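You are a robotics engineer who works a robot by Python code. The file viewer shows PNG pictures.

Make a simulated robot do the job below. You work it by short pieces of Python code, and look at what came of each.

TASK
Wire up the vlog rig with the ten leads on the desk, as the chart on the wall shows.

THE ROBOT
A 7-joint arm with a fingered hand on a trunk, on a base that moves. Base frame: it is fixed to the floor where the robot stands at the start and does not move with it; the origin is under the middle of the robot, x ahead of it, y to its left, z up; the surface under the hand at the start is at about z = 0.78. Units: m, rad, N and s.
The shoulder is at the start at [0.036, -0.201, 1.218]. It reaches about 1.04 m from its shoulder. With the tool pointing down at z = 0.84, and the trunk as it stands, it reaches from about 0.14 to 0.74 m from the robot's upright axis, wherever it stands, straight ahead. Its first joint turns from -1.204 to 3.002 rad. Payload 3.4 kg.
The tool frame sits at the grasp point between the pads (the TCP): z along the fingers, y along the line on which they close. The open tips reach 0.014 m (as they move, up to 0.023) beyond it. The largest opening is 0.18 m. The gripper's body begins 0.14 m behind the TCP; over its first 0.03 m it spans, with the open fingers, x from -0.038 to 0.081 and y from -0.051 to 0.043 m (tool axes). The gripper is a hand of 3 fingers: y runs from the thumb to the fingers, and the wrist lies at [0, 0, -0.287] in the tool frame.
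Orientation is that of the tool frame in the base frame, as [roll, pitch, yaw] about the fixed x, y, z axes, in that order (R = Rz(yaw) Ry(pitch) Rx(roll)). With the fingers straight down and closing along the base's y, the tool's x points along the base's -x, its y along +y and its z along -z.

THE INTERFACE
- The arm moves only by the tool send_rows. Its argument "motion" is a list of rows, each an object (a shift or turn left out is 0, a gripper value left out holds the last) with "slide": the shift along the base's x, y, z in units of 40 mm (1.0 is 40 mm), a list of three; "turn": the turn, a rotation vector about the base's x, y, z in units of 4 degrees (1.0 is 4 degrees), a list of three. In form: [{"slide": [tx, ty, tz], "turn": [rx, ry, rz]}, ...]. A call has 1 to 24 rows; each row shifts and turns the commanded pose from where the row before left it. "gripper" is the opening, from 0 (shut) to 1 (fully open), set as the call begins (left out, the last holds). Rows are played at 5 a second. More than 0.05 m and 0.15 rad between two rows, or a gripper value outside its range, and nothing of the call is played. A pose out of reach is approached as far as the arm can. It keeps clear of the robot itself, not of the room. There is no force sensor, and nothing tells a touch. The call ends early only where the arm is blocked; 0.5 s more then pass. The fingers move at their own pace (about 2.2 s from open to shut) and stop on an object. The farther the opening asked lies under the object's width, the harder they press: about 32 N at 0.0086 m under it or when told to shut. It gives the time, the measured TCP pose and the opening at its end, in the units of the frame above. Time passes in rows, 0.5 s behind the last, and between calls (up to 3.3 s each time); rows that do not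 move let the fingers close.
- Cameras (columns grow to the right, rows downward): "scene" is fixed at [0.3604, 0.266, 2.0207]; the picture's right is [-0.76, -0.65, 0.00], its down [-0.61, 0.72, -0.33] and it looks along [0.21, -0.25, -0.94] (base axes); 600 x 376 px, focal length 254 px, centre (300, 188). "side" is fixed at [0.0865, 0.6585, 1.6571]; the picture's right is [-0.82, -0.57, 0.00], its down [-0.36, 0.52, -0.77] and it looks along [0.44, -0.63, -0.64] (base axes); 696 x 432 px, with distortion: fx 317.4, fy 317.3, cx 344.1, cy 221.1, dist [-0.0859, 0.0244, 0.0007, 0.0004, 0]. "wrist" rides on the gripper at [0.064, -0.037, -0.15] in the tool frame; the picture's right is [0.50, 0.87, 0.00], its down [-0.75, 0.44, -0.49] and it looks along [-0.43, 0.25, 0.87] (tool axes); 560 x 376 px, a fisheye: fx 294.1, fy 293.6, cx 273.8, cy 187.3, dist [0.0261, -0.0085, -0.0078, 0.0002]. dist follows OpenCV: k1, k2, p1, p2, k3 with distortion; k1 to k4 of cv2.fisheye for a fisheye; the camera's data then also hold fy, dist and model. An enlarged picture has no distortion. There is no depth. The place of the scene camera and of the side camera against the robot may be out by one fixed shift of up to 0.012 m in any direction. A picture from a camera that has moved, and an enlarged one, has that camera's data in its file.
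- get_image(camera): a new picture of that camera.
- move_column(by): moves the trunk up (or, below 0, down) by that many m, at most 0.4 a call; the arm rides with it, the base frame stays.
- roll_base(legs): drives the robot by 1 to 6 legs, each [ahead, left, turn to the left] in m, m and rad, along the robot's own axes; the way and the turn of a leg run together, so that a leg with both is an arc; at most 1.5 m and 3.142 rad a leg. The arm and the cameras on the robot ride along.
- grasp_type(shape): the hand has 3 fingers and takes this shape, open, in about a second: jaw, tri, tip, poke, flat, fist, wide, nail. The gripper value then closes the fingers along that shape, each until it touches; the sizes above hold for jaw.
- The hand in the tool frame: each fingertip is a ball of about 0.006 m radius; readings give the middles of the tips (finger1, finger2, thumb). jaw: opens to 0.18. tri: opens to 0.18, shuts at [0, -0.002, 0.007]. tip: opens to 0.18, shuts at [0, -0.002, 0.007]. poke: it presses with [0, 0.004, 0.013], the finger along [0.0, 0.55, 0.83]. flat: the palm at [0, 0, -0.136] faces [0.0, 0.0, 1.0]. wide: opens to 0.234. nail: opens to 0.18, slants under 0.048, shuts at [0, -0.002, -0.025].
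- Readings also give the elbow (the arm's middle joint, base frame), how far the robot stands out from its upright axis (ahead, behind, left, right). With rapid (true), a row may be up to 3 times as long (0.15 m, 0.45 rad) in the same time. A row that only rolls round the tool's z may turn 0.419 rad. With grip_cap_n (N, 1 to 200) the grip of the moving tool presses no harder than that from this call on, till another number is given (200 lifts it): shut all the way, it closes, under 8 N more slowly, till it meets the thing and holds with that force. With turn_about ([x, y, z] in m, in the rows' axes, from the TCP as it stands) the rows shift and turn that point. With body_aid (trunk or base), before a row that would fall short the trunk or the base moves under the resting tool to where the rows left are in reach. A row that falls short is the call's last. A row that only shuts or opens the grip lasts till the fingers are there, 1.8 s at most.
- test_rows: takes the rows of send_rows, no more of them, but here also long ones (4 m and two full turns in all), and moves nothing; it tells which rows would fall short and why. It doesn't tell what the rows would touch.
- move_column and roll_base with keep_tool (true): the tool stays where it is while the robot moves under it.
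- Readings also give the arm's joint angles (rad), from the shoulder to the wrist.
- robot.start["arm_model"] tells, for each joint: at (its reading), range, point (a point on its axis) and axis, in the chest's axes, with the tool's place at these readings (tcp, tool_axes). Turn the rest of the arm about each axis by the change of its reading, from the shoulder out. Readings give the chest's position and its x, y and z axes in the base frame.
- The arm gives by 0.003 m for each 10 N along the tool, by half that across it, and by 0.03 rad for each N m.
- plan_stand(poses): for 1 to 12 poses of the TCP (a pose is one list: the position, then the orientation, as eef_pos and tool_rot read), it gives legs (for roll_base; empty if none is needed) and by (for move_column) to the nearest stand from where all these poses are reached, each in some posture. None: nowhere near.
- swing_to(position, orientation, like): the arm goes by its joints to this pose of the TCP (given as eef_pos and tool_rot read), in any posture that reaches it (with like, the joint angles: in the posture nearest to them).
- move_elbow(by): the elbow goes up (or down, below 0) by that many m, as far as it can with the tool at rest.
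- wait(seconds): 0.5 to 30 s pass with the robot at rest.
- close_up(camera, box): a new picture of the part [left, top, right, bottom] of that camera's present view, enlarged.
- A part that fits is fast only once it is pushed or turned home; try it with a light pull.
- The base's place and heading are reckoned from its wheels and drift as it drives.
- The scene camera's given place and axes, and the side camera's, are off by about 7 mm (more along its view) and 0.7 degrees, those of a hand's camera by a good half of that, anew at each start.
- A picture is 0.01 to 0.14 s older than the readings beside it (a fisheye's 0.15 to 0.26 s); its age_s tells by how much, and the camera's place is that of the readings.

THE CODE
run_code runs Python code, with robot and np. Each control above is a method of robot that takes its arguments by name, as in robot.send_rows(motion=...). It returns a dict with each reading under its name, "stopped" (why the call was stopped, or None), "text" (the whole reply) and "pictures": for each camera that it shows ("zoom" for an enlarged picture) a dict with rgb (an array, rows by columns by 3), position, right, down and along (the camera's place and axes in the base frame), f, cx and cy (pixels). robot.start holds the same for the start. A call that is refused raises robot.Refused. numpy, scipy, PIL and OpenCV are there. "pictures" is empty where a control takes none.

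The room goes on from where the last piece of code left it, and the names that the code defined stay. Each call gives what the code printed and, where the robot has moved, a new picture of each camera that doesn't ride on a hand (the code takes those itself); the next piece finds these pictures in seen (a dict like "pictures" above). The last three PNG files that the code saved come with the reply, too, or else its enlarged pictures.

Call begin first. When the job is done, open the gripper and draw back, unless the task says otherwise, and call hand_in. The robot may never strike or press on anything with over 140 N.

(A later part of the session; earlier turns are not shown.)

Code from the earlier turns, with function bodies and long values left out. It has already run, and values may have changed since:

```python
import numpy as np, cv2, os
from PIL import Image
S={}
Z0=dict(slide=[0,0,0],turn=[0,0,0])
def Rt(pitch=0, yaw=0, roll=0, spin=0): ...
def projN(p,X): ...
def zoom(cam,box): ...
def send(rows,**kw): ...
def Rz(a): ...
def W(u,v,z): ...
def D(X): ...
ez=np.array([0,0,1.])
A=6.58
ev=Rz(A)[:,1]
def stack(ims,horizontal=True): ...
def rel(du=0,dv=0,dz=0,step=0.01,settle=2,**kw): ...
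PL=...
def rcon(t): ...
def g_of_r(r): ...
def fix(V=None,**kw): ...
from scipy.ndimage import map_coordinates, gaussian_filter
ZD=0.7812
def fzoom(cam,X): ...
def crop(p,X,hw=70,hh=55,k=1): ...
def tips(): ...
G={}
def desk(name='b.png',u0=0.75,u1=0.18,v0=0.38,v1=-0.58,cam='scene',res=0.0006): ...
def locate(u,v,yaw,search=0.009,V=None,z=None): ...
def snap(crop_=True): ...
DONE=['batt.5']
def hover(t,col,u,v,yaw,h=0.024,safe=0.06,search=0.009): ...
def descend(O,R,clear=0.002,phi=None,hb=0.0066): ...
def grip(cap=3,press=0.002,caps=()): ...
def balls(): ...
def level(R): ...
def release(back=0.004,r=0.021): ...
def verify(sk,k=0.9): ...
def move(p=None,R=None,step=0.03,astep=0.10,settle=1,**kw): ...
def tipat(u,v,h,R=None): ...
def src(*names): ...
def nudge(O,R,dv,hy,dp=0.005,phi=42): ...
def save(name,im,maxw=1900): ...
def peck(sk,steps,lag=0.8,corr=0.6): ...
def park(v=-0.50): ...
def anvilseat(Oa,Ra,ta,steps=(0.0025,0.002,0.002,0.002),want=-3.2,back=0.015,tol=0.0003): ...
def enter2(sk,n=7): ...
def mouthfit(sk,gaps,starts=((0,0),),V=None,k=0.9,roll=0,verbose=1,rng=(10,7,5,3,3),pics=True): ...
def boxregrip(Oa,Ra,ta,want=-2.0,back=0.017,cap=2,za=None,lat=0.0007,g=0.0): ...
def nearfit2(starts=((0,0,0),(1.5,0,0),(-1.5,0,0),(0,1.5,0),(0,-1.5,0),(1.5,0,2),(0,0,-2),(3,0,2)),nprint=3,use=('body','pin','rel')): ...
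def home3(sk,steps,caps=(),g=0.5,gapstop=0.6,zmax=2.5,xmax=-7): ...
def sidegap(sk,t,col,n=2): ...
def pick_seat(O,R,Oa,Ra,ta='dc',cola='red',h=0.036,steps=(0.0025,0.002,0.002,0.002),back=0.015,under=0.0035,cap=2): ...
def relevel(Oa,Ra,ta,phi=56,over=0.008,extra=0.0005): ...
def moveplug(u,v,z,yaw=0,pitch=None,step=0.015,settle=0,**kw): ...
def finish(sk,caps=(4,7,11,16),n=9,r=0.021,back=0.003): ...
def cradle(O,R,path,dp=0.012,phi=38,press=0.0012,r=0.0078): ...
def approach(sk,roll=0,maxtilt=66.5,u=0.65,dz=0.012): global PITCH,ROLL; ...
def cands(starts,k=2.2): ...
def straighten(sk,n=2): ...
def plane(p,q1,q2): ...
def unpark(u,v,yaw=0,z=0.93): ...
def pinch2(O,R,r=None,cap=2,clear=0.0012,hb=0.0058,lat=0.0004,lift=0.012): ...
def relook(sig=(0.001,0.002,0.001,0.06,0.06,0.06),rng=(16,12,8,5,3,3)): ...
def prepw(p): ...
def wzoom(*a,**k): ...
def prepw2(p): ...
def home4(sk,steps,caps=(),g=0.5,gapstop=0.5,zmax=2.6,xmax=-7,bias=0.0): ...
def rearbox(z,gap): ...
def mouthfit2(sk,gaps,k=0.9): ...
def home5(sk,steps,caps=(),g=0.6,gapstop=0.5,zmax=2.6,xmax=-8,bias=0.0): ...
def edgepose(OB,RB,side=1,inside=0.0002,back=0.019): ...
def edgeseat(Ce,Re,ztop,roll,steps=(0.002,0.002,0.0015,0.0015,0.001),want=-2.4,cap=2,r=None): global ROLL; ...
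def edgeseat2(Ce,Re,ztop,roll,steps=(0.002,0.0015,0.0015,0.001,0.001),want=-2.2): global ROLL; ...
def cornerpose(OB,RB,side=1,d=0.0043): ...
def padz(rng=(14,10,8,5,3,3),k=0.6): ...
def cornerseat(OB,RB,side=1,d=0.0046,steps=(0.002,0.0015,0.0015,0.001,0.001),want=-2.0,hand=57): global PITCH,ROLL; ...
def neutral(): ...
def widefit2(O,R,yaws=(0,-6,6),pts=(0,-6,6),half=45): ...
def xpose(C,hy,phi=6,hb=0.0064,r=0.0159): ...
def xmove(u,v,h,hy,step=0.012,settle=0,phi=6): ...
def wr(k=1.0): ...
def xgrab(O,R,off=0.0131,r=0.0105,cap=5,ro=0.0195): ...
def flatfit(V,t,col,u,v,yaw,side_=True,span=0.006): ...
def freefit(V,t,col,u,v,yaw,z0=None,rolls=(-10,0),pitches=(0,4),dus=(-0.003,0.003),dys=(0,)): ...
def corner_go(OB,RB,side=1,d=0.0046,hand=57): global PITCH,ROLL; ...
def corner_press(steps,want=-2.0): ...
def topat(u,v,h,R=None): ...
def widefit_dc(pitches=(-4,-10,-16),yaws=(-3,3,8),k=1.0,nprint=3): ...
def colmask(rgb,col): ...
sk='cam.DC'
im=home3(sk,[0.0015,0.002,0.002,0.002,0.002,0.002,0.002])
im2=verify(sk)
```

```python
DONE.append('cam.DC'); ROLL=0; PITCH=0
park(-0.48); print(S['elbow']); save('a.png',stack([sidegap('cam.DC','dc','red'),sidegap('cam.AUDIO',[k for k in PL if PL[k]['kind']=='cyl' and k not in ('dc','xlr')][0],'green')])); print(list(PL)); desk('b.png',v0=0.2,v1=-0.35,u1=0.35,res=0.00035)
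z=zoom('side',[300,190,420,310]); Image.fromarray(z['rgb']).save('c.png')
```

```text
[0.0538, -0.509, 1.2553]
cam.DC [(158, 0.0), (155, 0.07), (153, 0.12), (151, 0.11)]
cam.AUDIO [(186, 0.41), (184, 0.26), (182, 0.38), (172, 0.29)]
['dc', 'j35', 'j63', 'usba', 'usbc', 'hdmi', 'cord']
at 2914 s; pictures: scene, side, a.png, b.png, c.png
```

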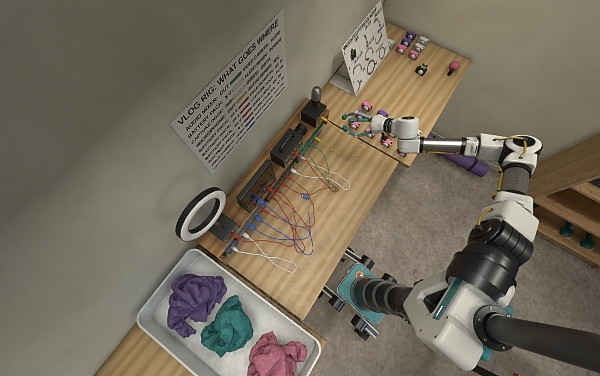

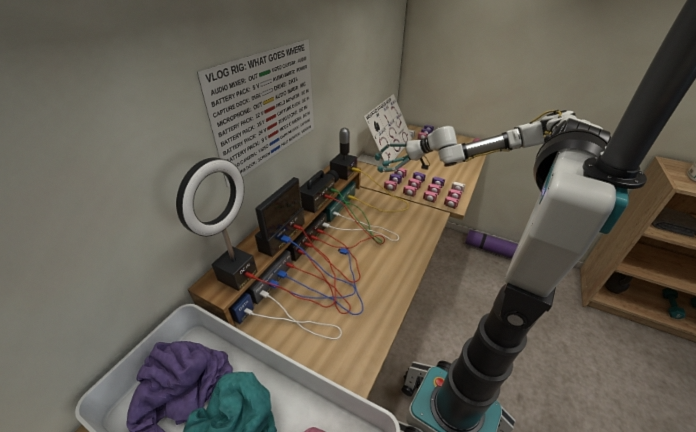

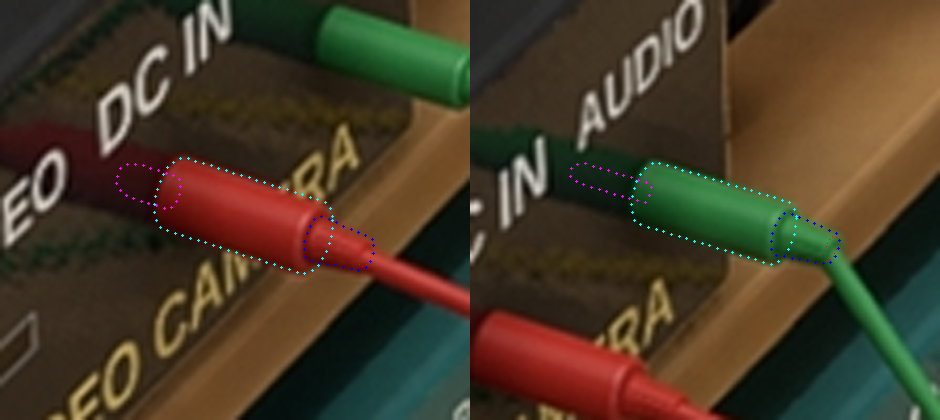

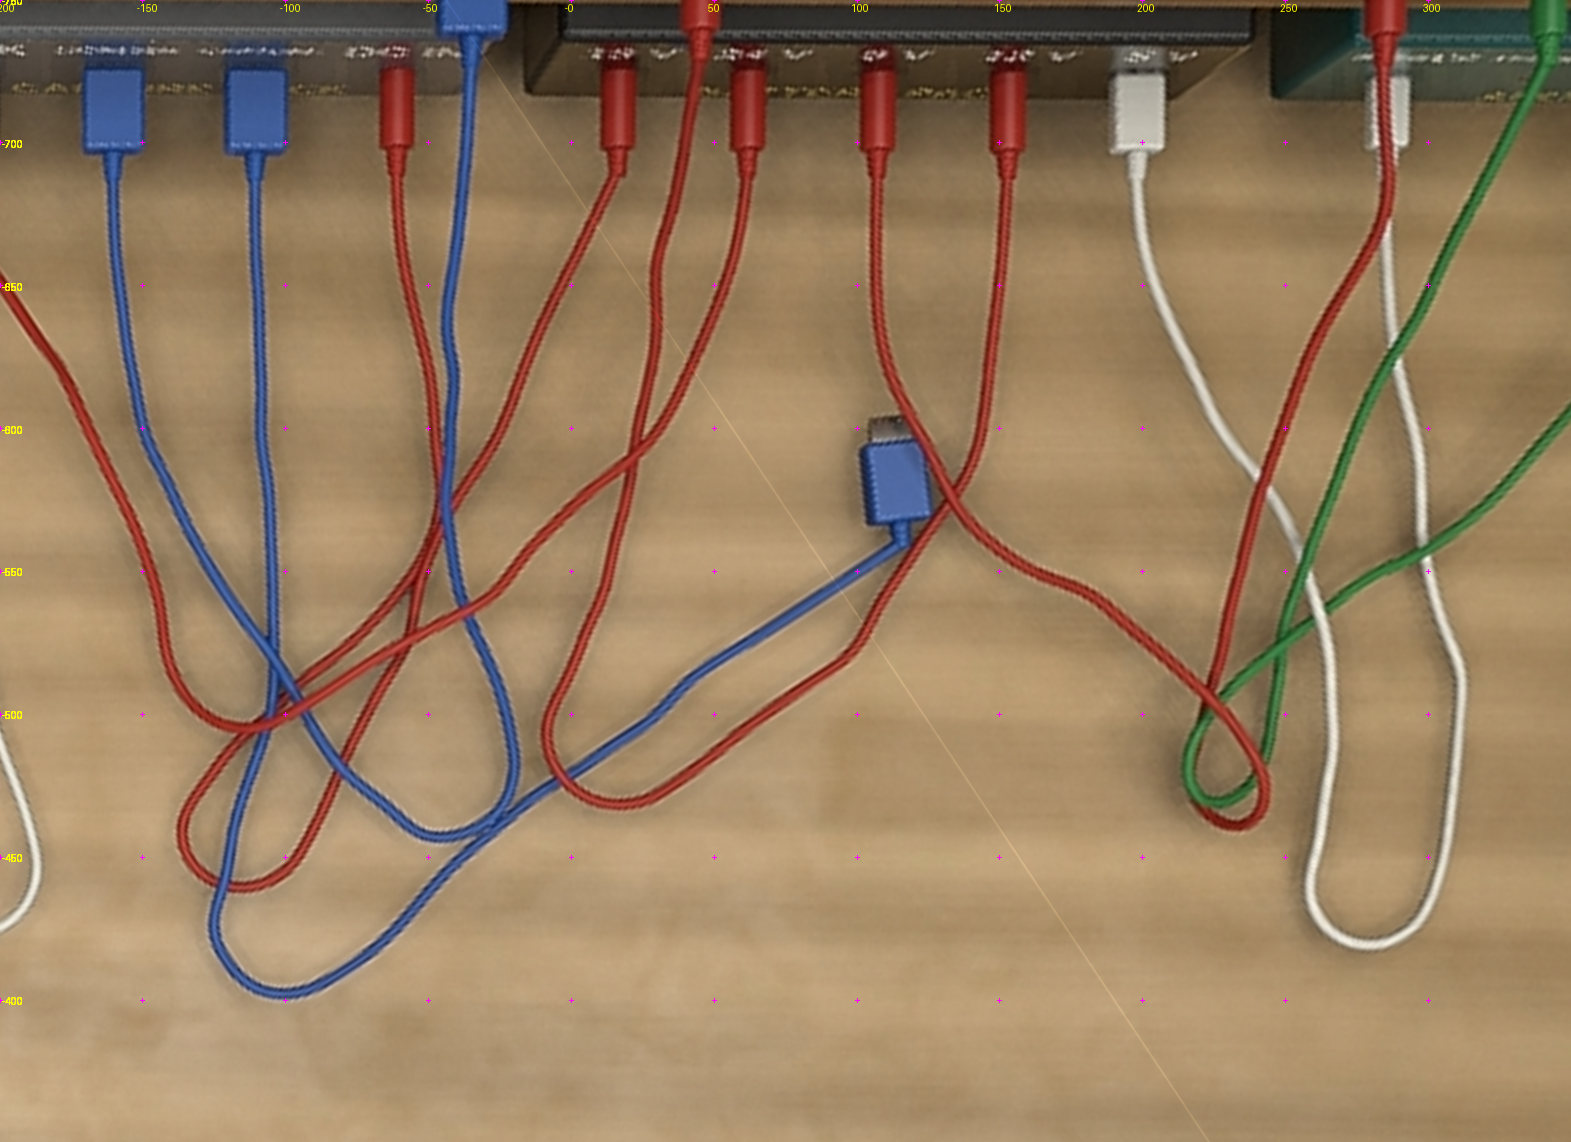

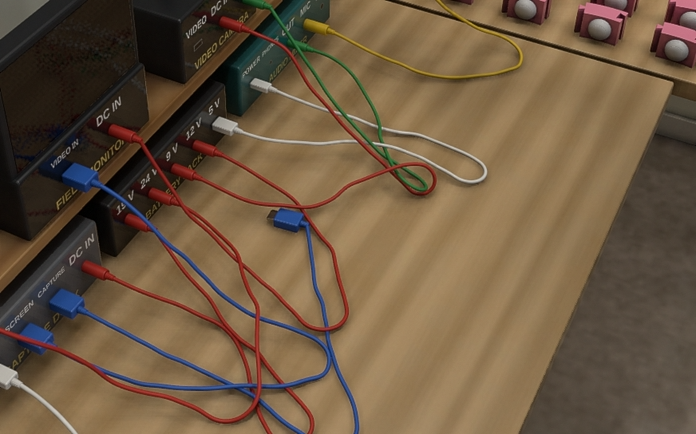

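```python
sk='cam.VIDEO'; G.update(t='hdmi',col='blue')
unpark(0.57,-0.11,yaw=-10,z=0.95); send([Z0],gripper=g_of_r(0.0075),grip_cap_n=4); fix(maxt=4)
Rs=Rt(12,A-20,0,30)
move(tipat(0.60,-0.088,0.10,Rs),Rs,settle=0); move(tipat(0.618,-0.086,0.035,Rs),Rs,step=0.015,settle=3); V=fix(maxt=4); print(V['n'],S['elbow'])
move(tipat(0.618,-0.086,0.0085,Rs),Rs,step=0.006,settle=2); V=fix(maxt=4)
save('a.png',wr(2)); z=zoom('side',[305,200,375,270]); Image.fromarray(z['rgb']).save('c.png')
```

```text
50 [0.2544, -0.1831, 1.0511]
at 2926 s; pictures: scene, side, a.png, c.png
```

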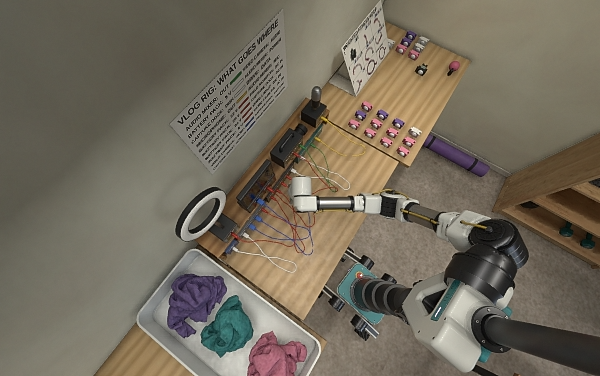

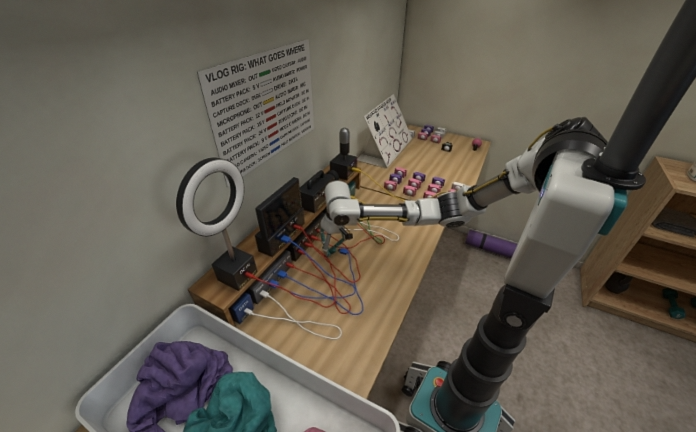

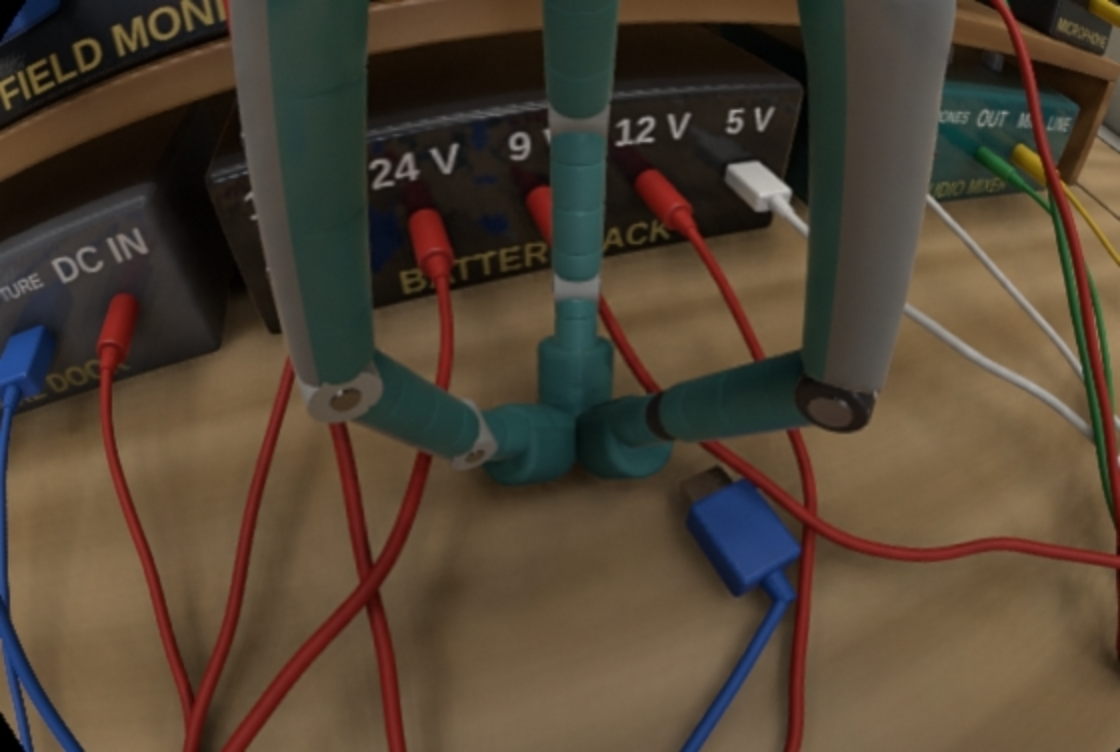

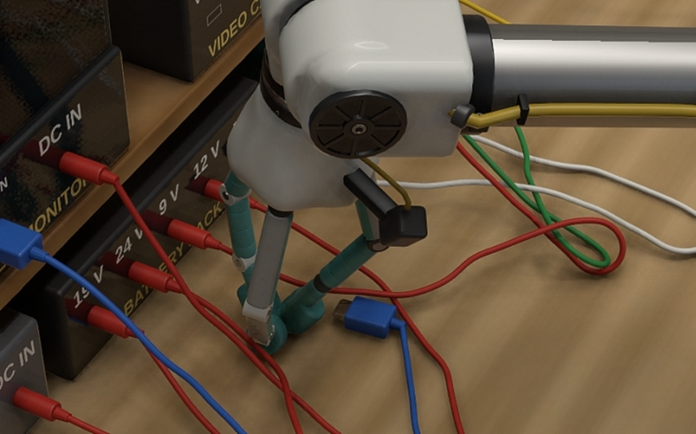

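```python
move(tipat(0.623,-0.10,0.0072,Rs),Rs,step=0.005,settle=0); move(tipat(0.622,-0.14,0.0072,Rs),Rs,step=0.005,settle=1); w1=wr(1.4)
move(tipat(0.606,-0.170,0.0072,Rs),Rs,step=0.005,settle=0); move(tipat(0.585,-0.176,0.0072,Rs),Rs,step=0.005,settle=2); w2=wr(1.4)
save('a.png',stack([w1,w2])); z=zoom('side',[305,190,395,280]); Image.fromarray(z['rgb']).save('c.png')
```

```text
at 2932 s; pictures: scene, side, a.png, c.png
```

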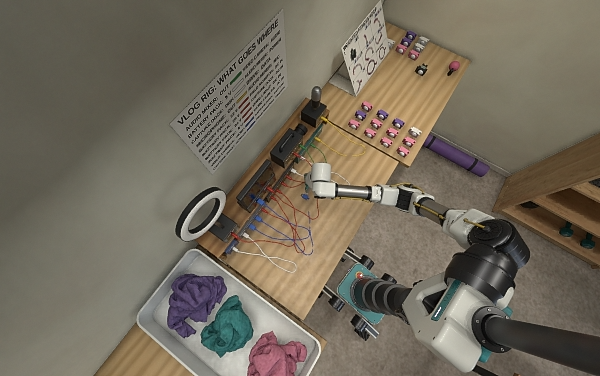

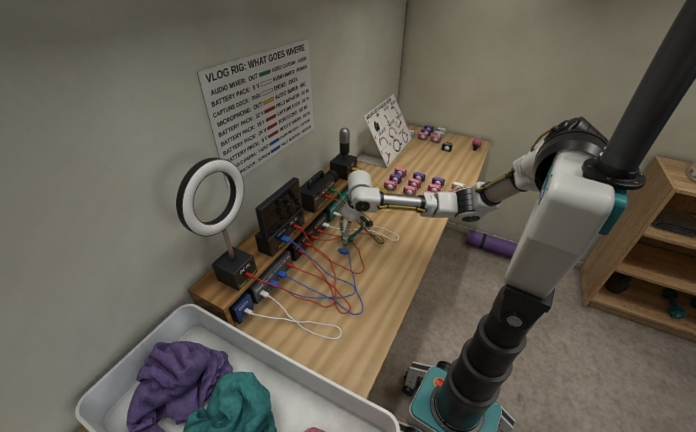

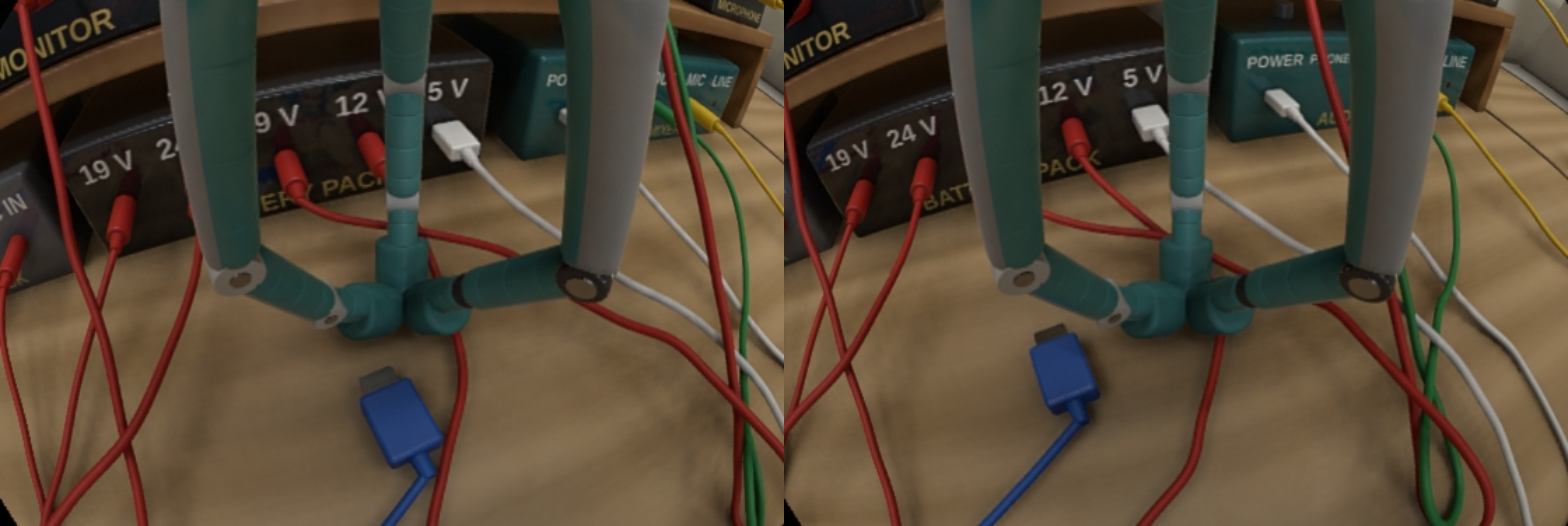

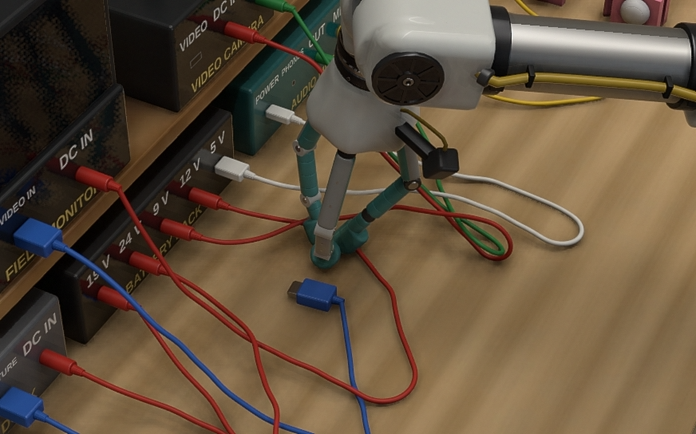

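```python
move(tipat(0.582,-0.164,0.009,Rs),Rs,step=0.004,settle=0); move(tipat(0.575,-0.15,0.04,Rs),Rs,step=0.01,settle=1); w=wr(1.5)
move(tipat(0.56,-0.125,0.11,Rs),Rs,step=0.025,settle=0); move(W(0.555,-0.12,0.89),Rt(55,A+7,0,30),settle=1); fix(maxt=4); print(S['elbow'])
O,R,im=hover('hdmi','blue',0.584,-0.117,7,search=0.006); save('a.png',stack([im,wr(1.5)])); save('b.png',w); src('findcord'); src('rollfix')
```

```text
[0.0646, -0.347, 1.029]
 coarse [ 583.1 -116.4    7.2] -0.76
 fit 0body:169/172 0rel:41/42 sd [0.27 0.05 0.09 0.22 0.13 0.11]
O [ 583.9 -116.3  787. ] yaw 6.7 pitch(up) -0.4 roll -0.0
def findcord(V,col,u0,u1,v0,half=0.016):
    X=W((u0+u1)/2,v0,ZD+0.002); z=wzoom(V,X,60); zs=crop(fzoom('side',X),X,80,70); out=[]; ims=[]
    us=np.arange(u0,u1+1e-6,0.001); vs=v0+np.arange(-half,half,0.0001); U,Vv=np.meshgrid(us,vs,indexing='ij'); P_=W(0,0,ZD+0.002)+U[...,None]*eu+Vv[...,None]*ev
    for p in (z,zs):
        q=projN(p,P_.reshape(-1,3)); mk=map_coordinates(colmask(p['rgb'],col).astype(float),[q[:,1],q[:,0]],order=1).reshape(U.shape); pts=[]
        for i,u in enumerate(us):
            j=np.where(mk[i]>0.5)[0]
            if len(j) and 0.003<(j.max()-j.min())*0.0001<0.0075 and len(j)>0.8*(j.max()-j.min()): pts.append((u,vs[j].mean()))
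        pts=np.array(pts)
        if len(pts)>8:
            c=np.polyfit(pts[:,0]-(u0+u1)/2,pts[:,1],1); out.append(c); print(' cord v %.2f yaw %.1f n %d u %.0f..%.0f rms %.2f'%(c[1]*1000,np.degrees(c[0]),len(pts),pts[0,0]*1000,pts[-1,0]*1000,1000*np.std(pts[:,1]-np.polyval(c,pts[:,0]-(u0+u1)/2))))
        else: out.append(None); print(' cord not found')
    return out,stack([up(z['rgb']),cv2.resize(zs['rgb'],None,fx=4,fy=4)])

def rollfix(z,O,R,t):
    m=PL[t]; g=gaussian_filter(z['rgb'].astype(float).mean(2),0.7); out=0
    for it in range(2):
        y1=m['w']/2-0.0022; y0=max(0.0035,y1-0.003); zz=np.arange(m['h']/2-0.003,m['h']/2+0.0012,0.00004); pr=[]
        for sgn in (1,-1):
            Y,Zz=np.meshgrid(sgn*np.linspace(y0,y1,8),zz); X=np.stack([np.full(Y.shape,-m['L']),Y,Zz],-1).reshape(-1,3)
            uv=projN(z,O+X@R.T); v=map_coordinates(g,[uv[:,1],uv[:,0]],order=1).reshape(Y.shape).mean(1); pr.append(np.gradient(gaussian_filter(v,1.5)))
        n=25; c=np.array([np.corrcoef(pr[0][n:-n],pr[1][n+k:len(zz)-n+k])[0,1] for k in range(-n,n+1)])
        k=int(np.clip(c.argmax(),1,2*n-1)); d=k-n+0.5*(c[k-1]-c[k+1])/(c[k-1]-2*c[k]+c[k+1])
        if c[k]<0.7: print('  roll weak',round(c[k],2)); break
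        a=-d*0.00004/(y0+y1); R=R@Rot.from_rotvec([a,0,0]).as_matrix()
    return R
at 2942 s; pictures: scene, side, a.png, b.png
```

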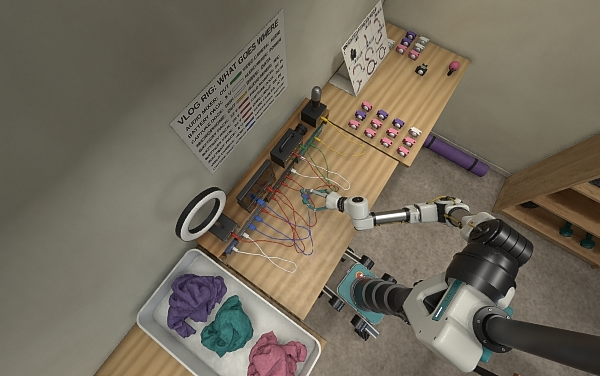

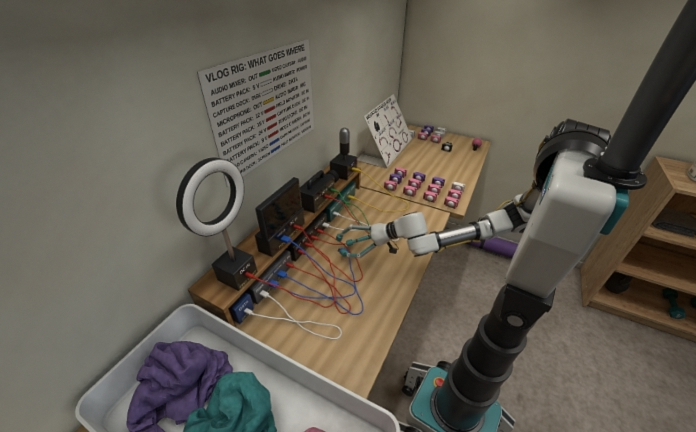

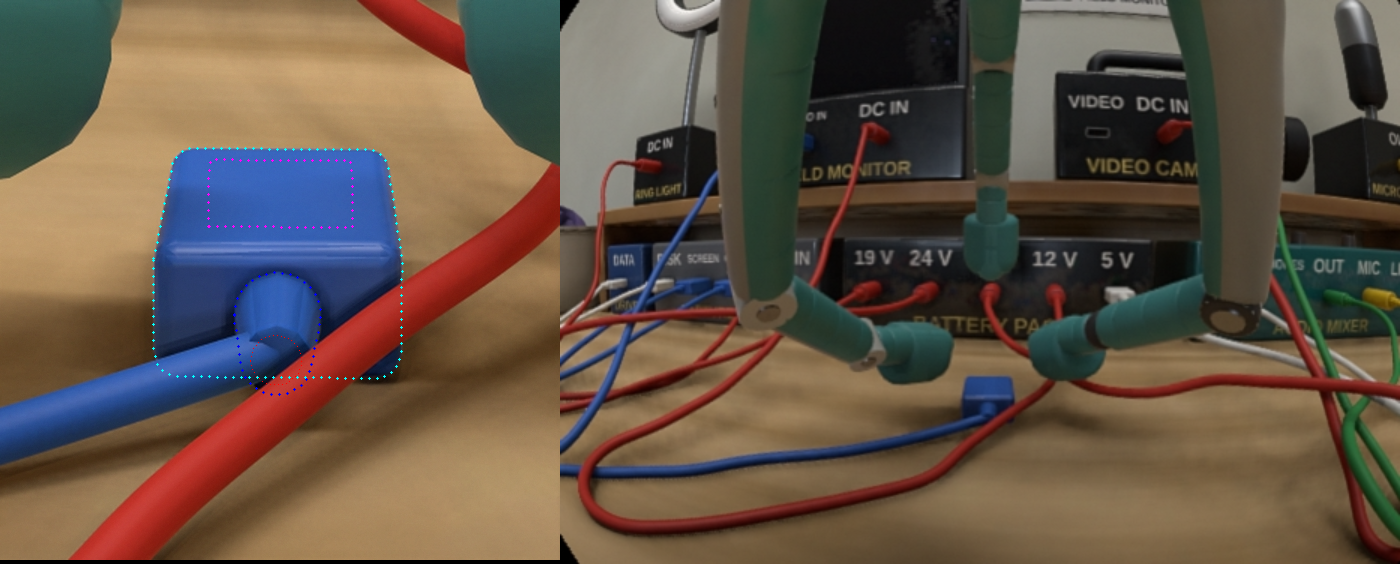

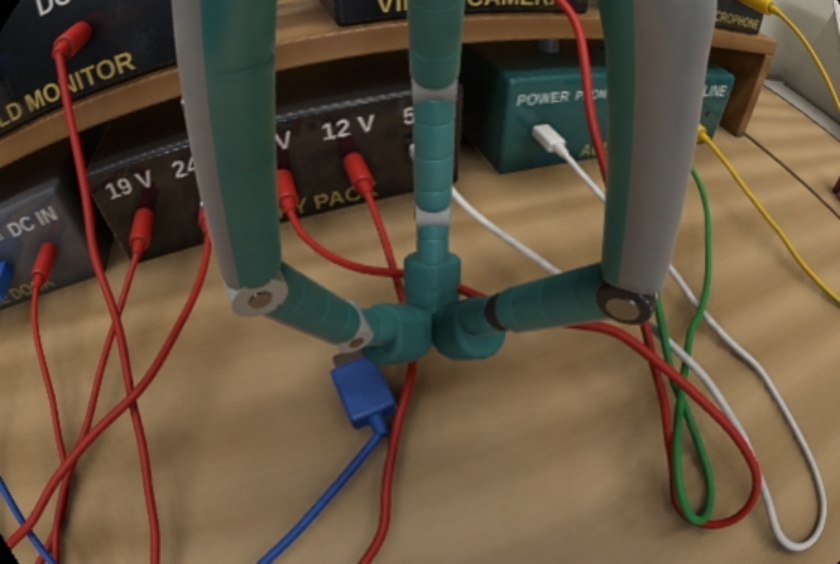

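```python
def cord3d(V,col,us,vc,half=0.02,hs=np.arange(0.001,0.02,0.0005)):
    X=W(np.mean(us),np.mean([vc(u) for u in us]),ZD+0.005); z=wzoom(V,X,80); zs=crop(fzoom('side',X),X,110,90); out=[]
    mk=[gaussian_filter(colmask(p['rgb'],col).astype(float),s) for p,s in ((z,4),(zs,1.0))]
    for u in us:
        vs=vc(u)+np.arange(-half,half,0.0003); Vv,Hh=np.meshgrid(vs,hs,indexing='ij'); P_=(W(u,0,ZD)+Vv[...,None]*ev+Hh[...,None]*ez).reshape(-1,3); sc=1
        for p,m in zip((z,zs),mk):
            q=projN(p,P_); sc=sc*map_coordinates(m,[q[:,1],q[:,0]],order=1).reshape(Vv.shape)
        w=np.where(sc>0.7*sc.max(),sc,0)
        if sc.max()>0.5: out.append((u,(w*Vv).sum()/w.sum(),(w*Hh).sum()/w.sum()))
    out=np.array(out); print((out*1000).round(1).tolist())
    ims=[]
    for p,k,fl in ((z,1,True),(zs,4,False)):
        im=cv2.resize(p['rgb'],None,fx=k,fy=k,interpolation=cv2.INTER_CUBIC).copy()
        for q in projN(p,np.array([W(a,b,ZD+c) for a,b,c in out])): cv2.circle(im,tuple(np.round((q+0.5)*k-0.5).astype(int)),2,(0,255,255),-1)
        ims.append(im[::-1,::-1] if fl else im)
    return out,stack(ims)
V=fix(maxt=4)
pts,im=cord3d(V,'red',np.arange(0.525,0.596,0.007),lambda u:-0.135-(u-0.56)*0.6,half=0.012); save('a.png',im)
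```

```text
[[539.0, -121.5, 6.8], [546.0, -124.5, 5.8], [553.0, -128.5, 6.8], [560.0, -133.8, 8.5], [567.0, -138.0, 9.1], [574.0, -141.7, 10.2], [581.0, -144.2, 10.3], [588.0, -154.7, 7.6], [595.0, -155.3, 5.5]]
at 2942 s; pictures: a.png
```

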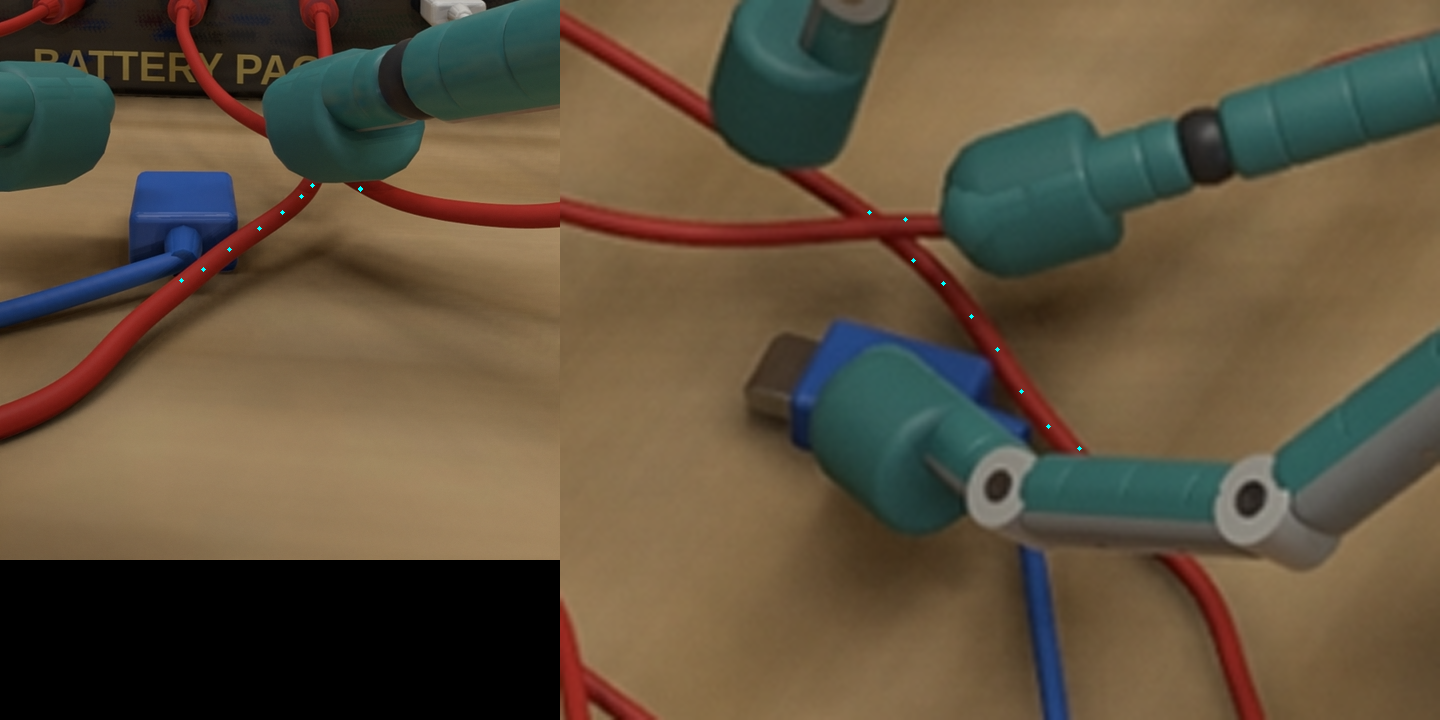

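```python
PL['hdmi']['dp']=0.011
try:
    a=descend(O+R[:,1]*0.0006,level(R),clear=0.0012,hb=0.0066); b=grip(cap=2,press=0); balls()
finally: PL['hdmi']['dp']=0.021
save('a.png',stack([a,b,wr(1.2)]))
```

```text
servo [-1.02 -0.68 -0.35] [-0.47  0.18 -0.04] 80
 servo [ 0.54  0.15 -0.34] [ 0.29  0.08 -0.03] 79
 servo [ 0.18 -0.42  1.44] [-0.08 -0.2  -0.  ] 78
 servo [-0.25  0.06 -0.01] [-0.14 -0.24 -0.02] 78
 down (array([-0.  , -0.84,  0.85]), array([-0.02, -0.11, -0.05])) [20.8 20.9 19.1]
 fit 0body:175/180 0rel:44/46 sd [0.23 0.05 0.05 0.19 0.11 0.11]
O [ 584.  -116.3  786.9] yaw 6.7 pitch(up) -0.3 roll -0.0
 fit 0body:78/80 0rel:42/48 sd [0.27 0.07 0.06 0.27 0.14 0.15]
gripped O [ 584.2 -117.6  787. ] yaw 3.8 pitch(up) -0.4 roll -0.0 [ 0.32 -0.74  0.28] [17.1  3.1 17.4]
balls in plug frame [[-11.0, 15.7, 2.8], [-3.4, 1.1, 11.9], [-9.8, -14.2, 2.0]]
at 2950 s; pictures: scene, side, a.png
```

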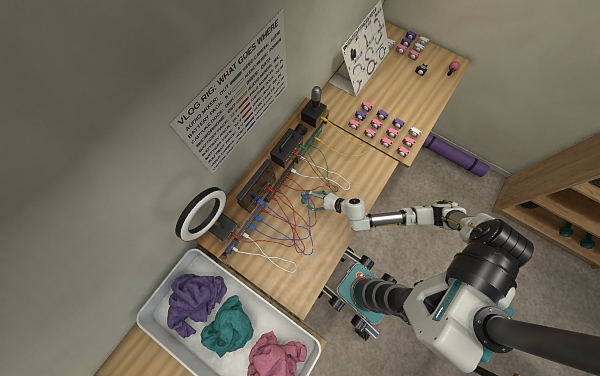

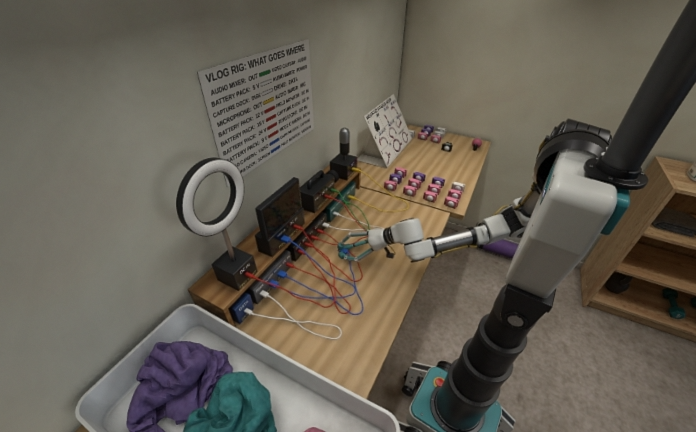

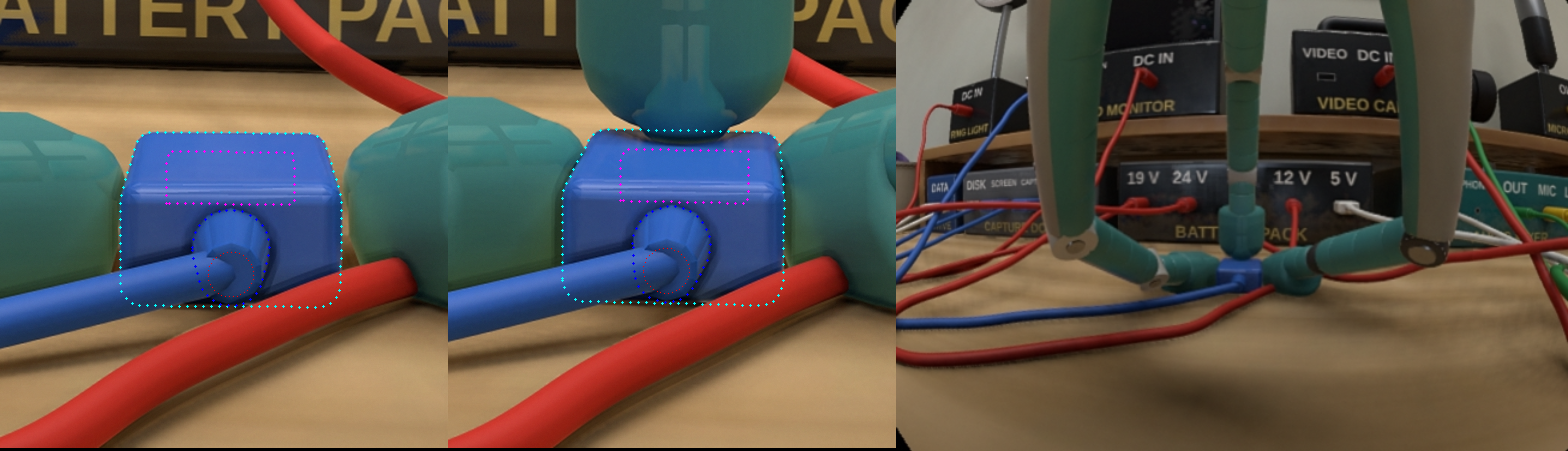

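```python
ROLL=0;PITCH=0
rel(dz=0.006,step=0.002,settle=1); s1=snap()
moveplug(0.590,-0.092,ZD+0.0061+0.005,-12,step=0.005,settle=2); s2=snap(); fix(maxt=3)
moveplug(0.590,-0.092,ZD+0.0061+0.001,-12,step=0.002,settle=2)
send([Z0],gripper=g_of_r(rcon('hdmi')+0.004),grip_cap_n=3); send([Z0]); rel(dz=0.024,step=0.008)
O,R,im=locate(0.590,-0.092,-12,search=0.006); save('a.png',stack([s1,s2,im])); save('b.png',wr(1.5))
```

```text
2950.8 sides [17.1 17.4] top 0.6 z [6.5 6.6 6.7] 0.0143
2952.5 sides [16.9 17.4] top 0.6 z [6.6 6.6 6.7] 0.0142
 coarse [591.6 -90.2 -10.7] -0.89
 fit 0body:222/225 0rel:30/41 sd [0.21 0.06 0.06 0.16 0.1  0.11]
O [591.8 -90.5 786.8] yaw -11.0 pitch(up) -0.5 roll -0.1
at 2957 s; pictures: scene, side, a.png, b.png
```

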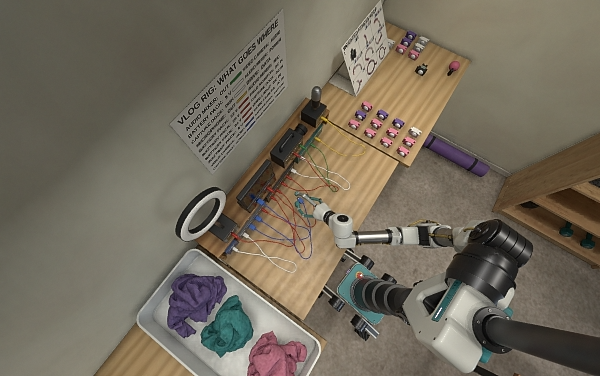

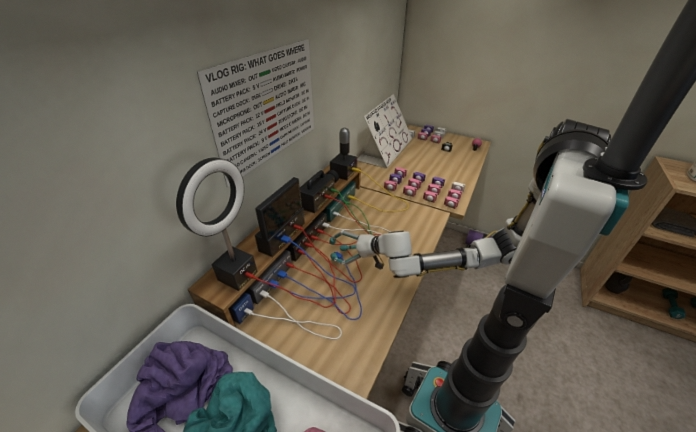

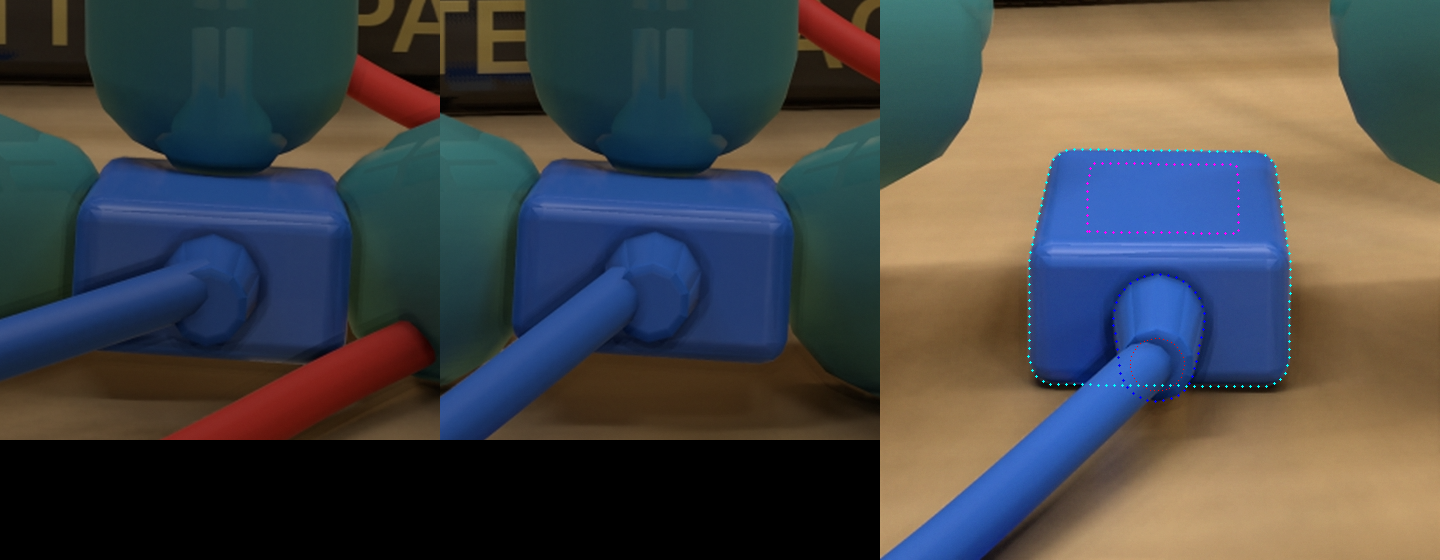

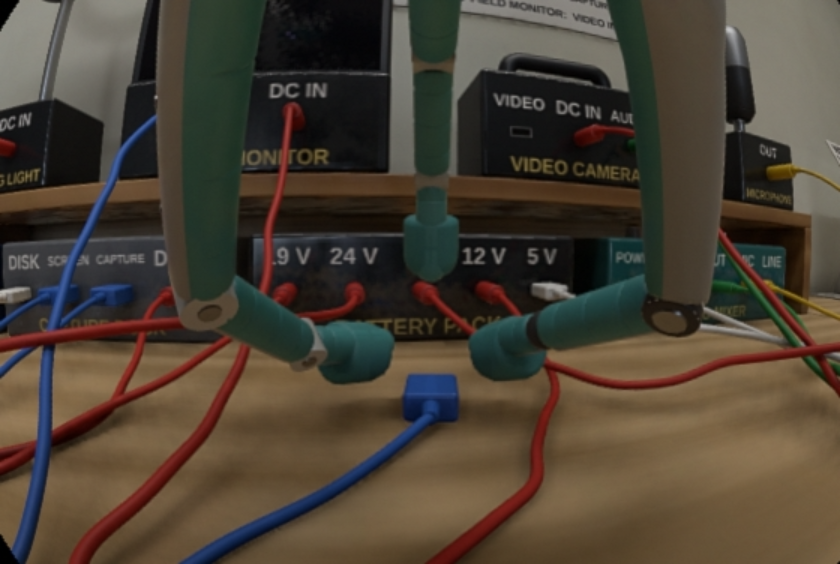

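```python
V=fix(maxt=4)
pts,im=cord3d(V,'red',np.arange(0.515,0.596,0.006),lambda u:-0.135-(u-0.56)*0.6,half=0.014); save('b.png',im)
a=descend(O+R[:,1]*0.0006,level(R),clear=0.0012,hb=0.0062); b=grip(cap=2,press=0); balls()
save('a.png',stack([a,b]))
```

```text
[[527.0, -110.1, 6.8], [533.0, -114.0, 3.1], [539.0, -117.4, 3.3], [545.0, -120.8, 3.4], [551.0, -124.4, 3.4], [557.0, -128.3, 3.5], [563.0, -132.8, 1.4], [569.0, -153.5, 11.9], [575.0, -153.9, 10.3], [581.0, -150.0, 11.2], [587.0, -145.5, 12.2], [593.0, -146.8, 8.9]]
 servo [ 0.58 -0.28  3.04] [-0.31 -0.22 -0.16] 75
 servo [-0.02  0.5  -0.2 ] [ 0.18  0.15 -0.17] 81
 servo [-0.26 -0.31  0.76] [ 0.16  0.15 -0.17] 88
 down (array([ 0.66, -0.71,  0.19]), array([-0.32, -0.27,  0.35])) [20.8 20.5 20.5]
 fit 0body:208/210 0rel:25/42 sd [0.21 0.06 0.04 0.19 0.12 0.12]
O [592.  -90.6 786.7] yaw -10.6 pitch(up) -0.6 roll -0.2
 fit 0body:74/76 0rel:33/45 sd [0.37 0.09 0.08 0.31 0.19 0.15]
gripped O [592.9 -90.1 786.8] yaw -11.3 pitch(up) -0.4 roll -0.7 [ 0.6  -0.59 -1.14] [18.4  3.8 16.3]
balls in plug frame [[-20.7, 16.4, 2.8], [-13.9, -0.9, 11.0], [-19.7, -14.5, -0.0]]
at 2964 s; pictures: scene, side, b.png, a.png
```

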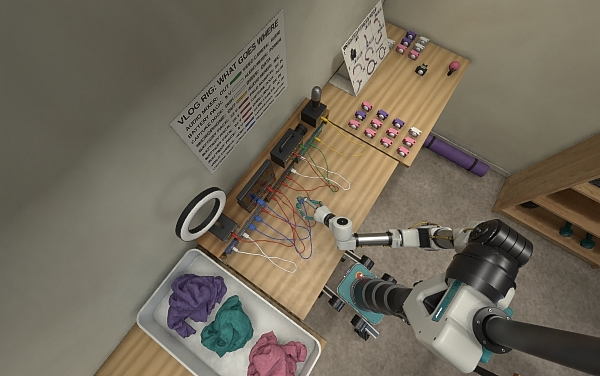

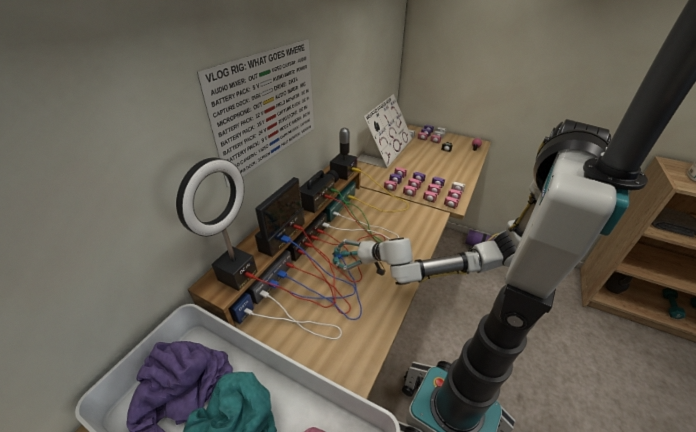

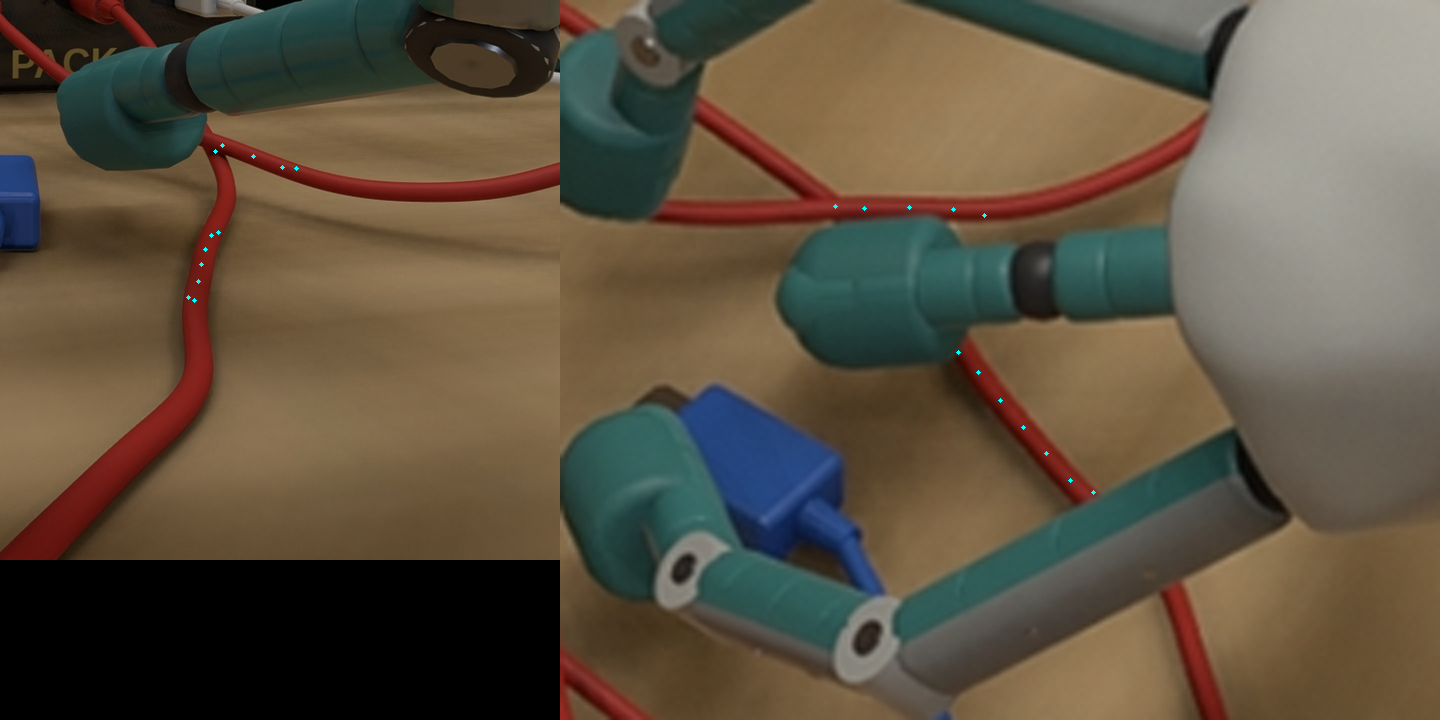

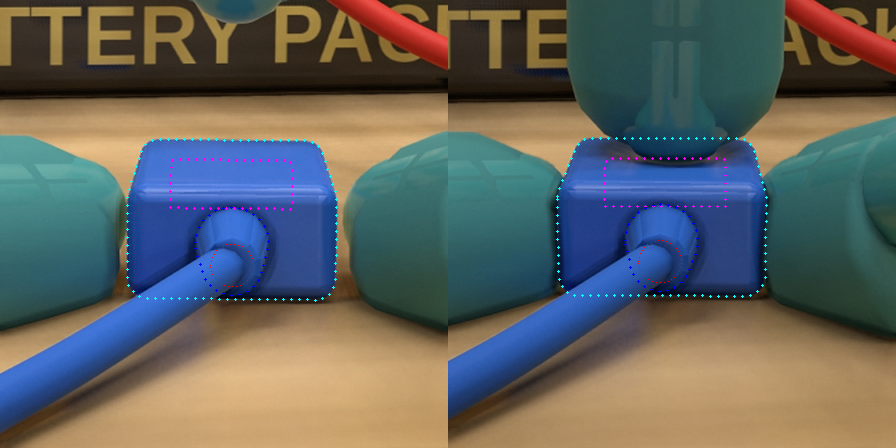

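```python
rel(dz=0.003,step=0.001,settle=0); rel(dz=0.008,step=0.003,settle=2); a=relook()
ya=-31.0; ax=Rz(A+ya)[:,0]; Cc=W(0.550,-0.1238,ZD); Of=D(Cc+ax*0.0139)
moveplug(Of[0],Of[1],ZD+0.0061+0.016,ya,step=0.008,settle=3); b=relook(); V=G['V']
pts,im=cord3d(V,'red',np.arange(0.509,0.56,0.005),lambda u:-0.1238-(u-0.55)*0.6,half=0.008,hs=np.arange(0.001,0.008,0.0005)); save('a.png',stack([a,b])); save('b.png',im)
```

```text
fit 0body:2/4 sd [1.   1.02 0.83 3.41 2.44 2.61]
O [592.9 -90.5 786.6] yaw -10.7 pitch(up) 0.5 roll -0.6
balls in plug frame [[-20.1, 15.3, 11.6], [-13.7, -0.5, 22.1], [-19.8, -14.0, 11.2]]
Traceback (most recent call last):
  File "code477", line 3, in <module>
    moveplug(Of[0],Of[1],ZD+0.0061+0.016,ya,step=0.008,settle=3); b=relook(); V=G['V']
                                                                    ~~~~~~^^
  File "code325", line 2, in relook
    V=fix(maxt=4); O,R,z1=look(V,G['O'],G['R'],sig=sig,rng=rng); G['H']=inhand(V,O,R); G['O'],G['R'],G['V']=O,R,V; print(pinfo(O,R)); balls(); return overlay(z1,O,R,G['t'],k=0.8,gain=1.0 if G['col']=='white' else 1.4)
                          ~~~~^^^^^^^^^^^^^^^^^^^^^^^^^^^^^^^^^
  File "code41", line 5, in look
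    z=wzoom(V,O-R[:,0]*PL[G['t']]['L']*0.6,half); O1,R1,_=fitplug([z],O,R,G['t'],G['col'],**kw); return O1,R1,z
                                                          ~~~~~~~^^^^^^^^^^^^^^^^^^^^^^^^^^^^^^
  File "code49", line 51, in fitplug
    PR=prims(t); w0=np.concatenate([np.full(len(o[2]),o[7]) for o in obs]); k=6+nd
                    ~~~~~~~~~~~~~~^^^^^^^^^^^^^^^^^^^^^^^^^^^^^^^^^^^^^^^^
ValueError: need at least one array to concatenate
at 2968 s; pictures: scene, side, 12782_zoom.png, 12783_zoom.png, 12784_zoom.png
```

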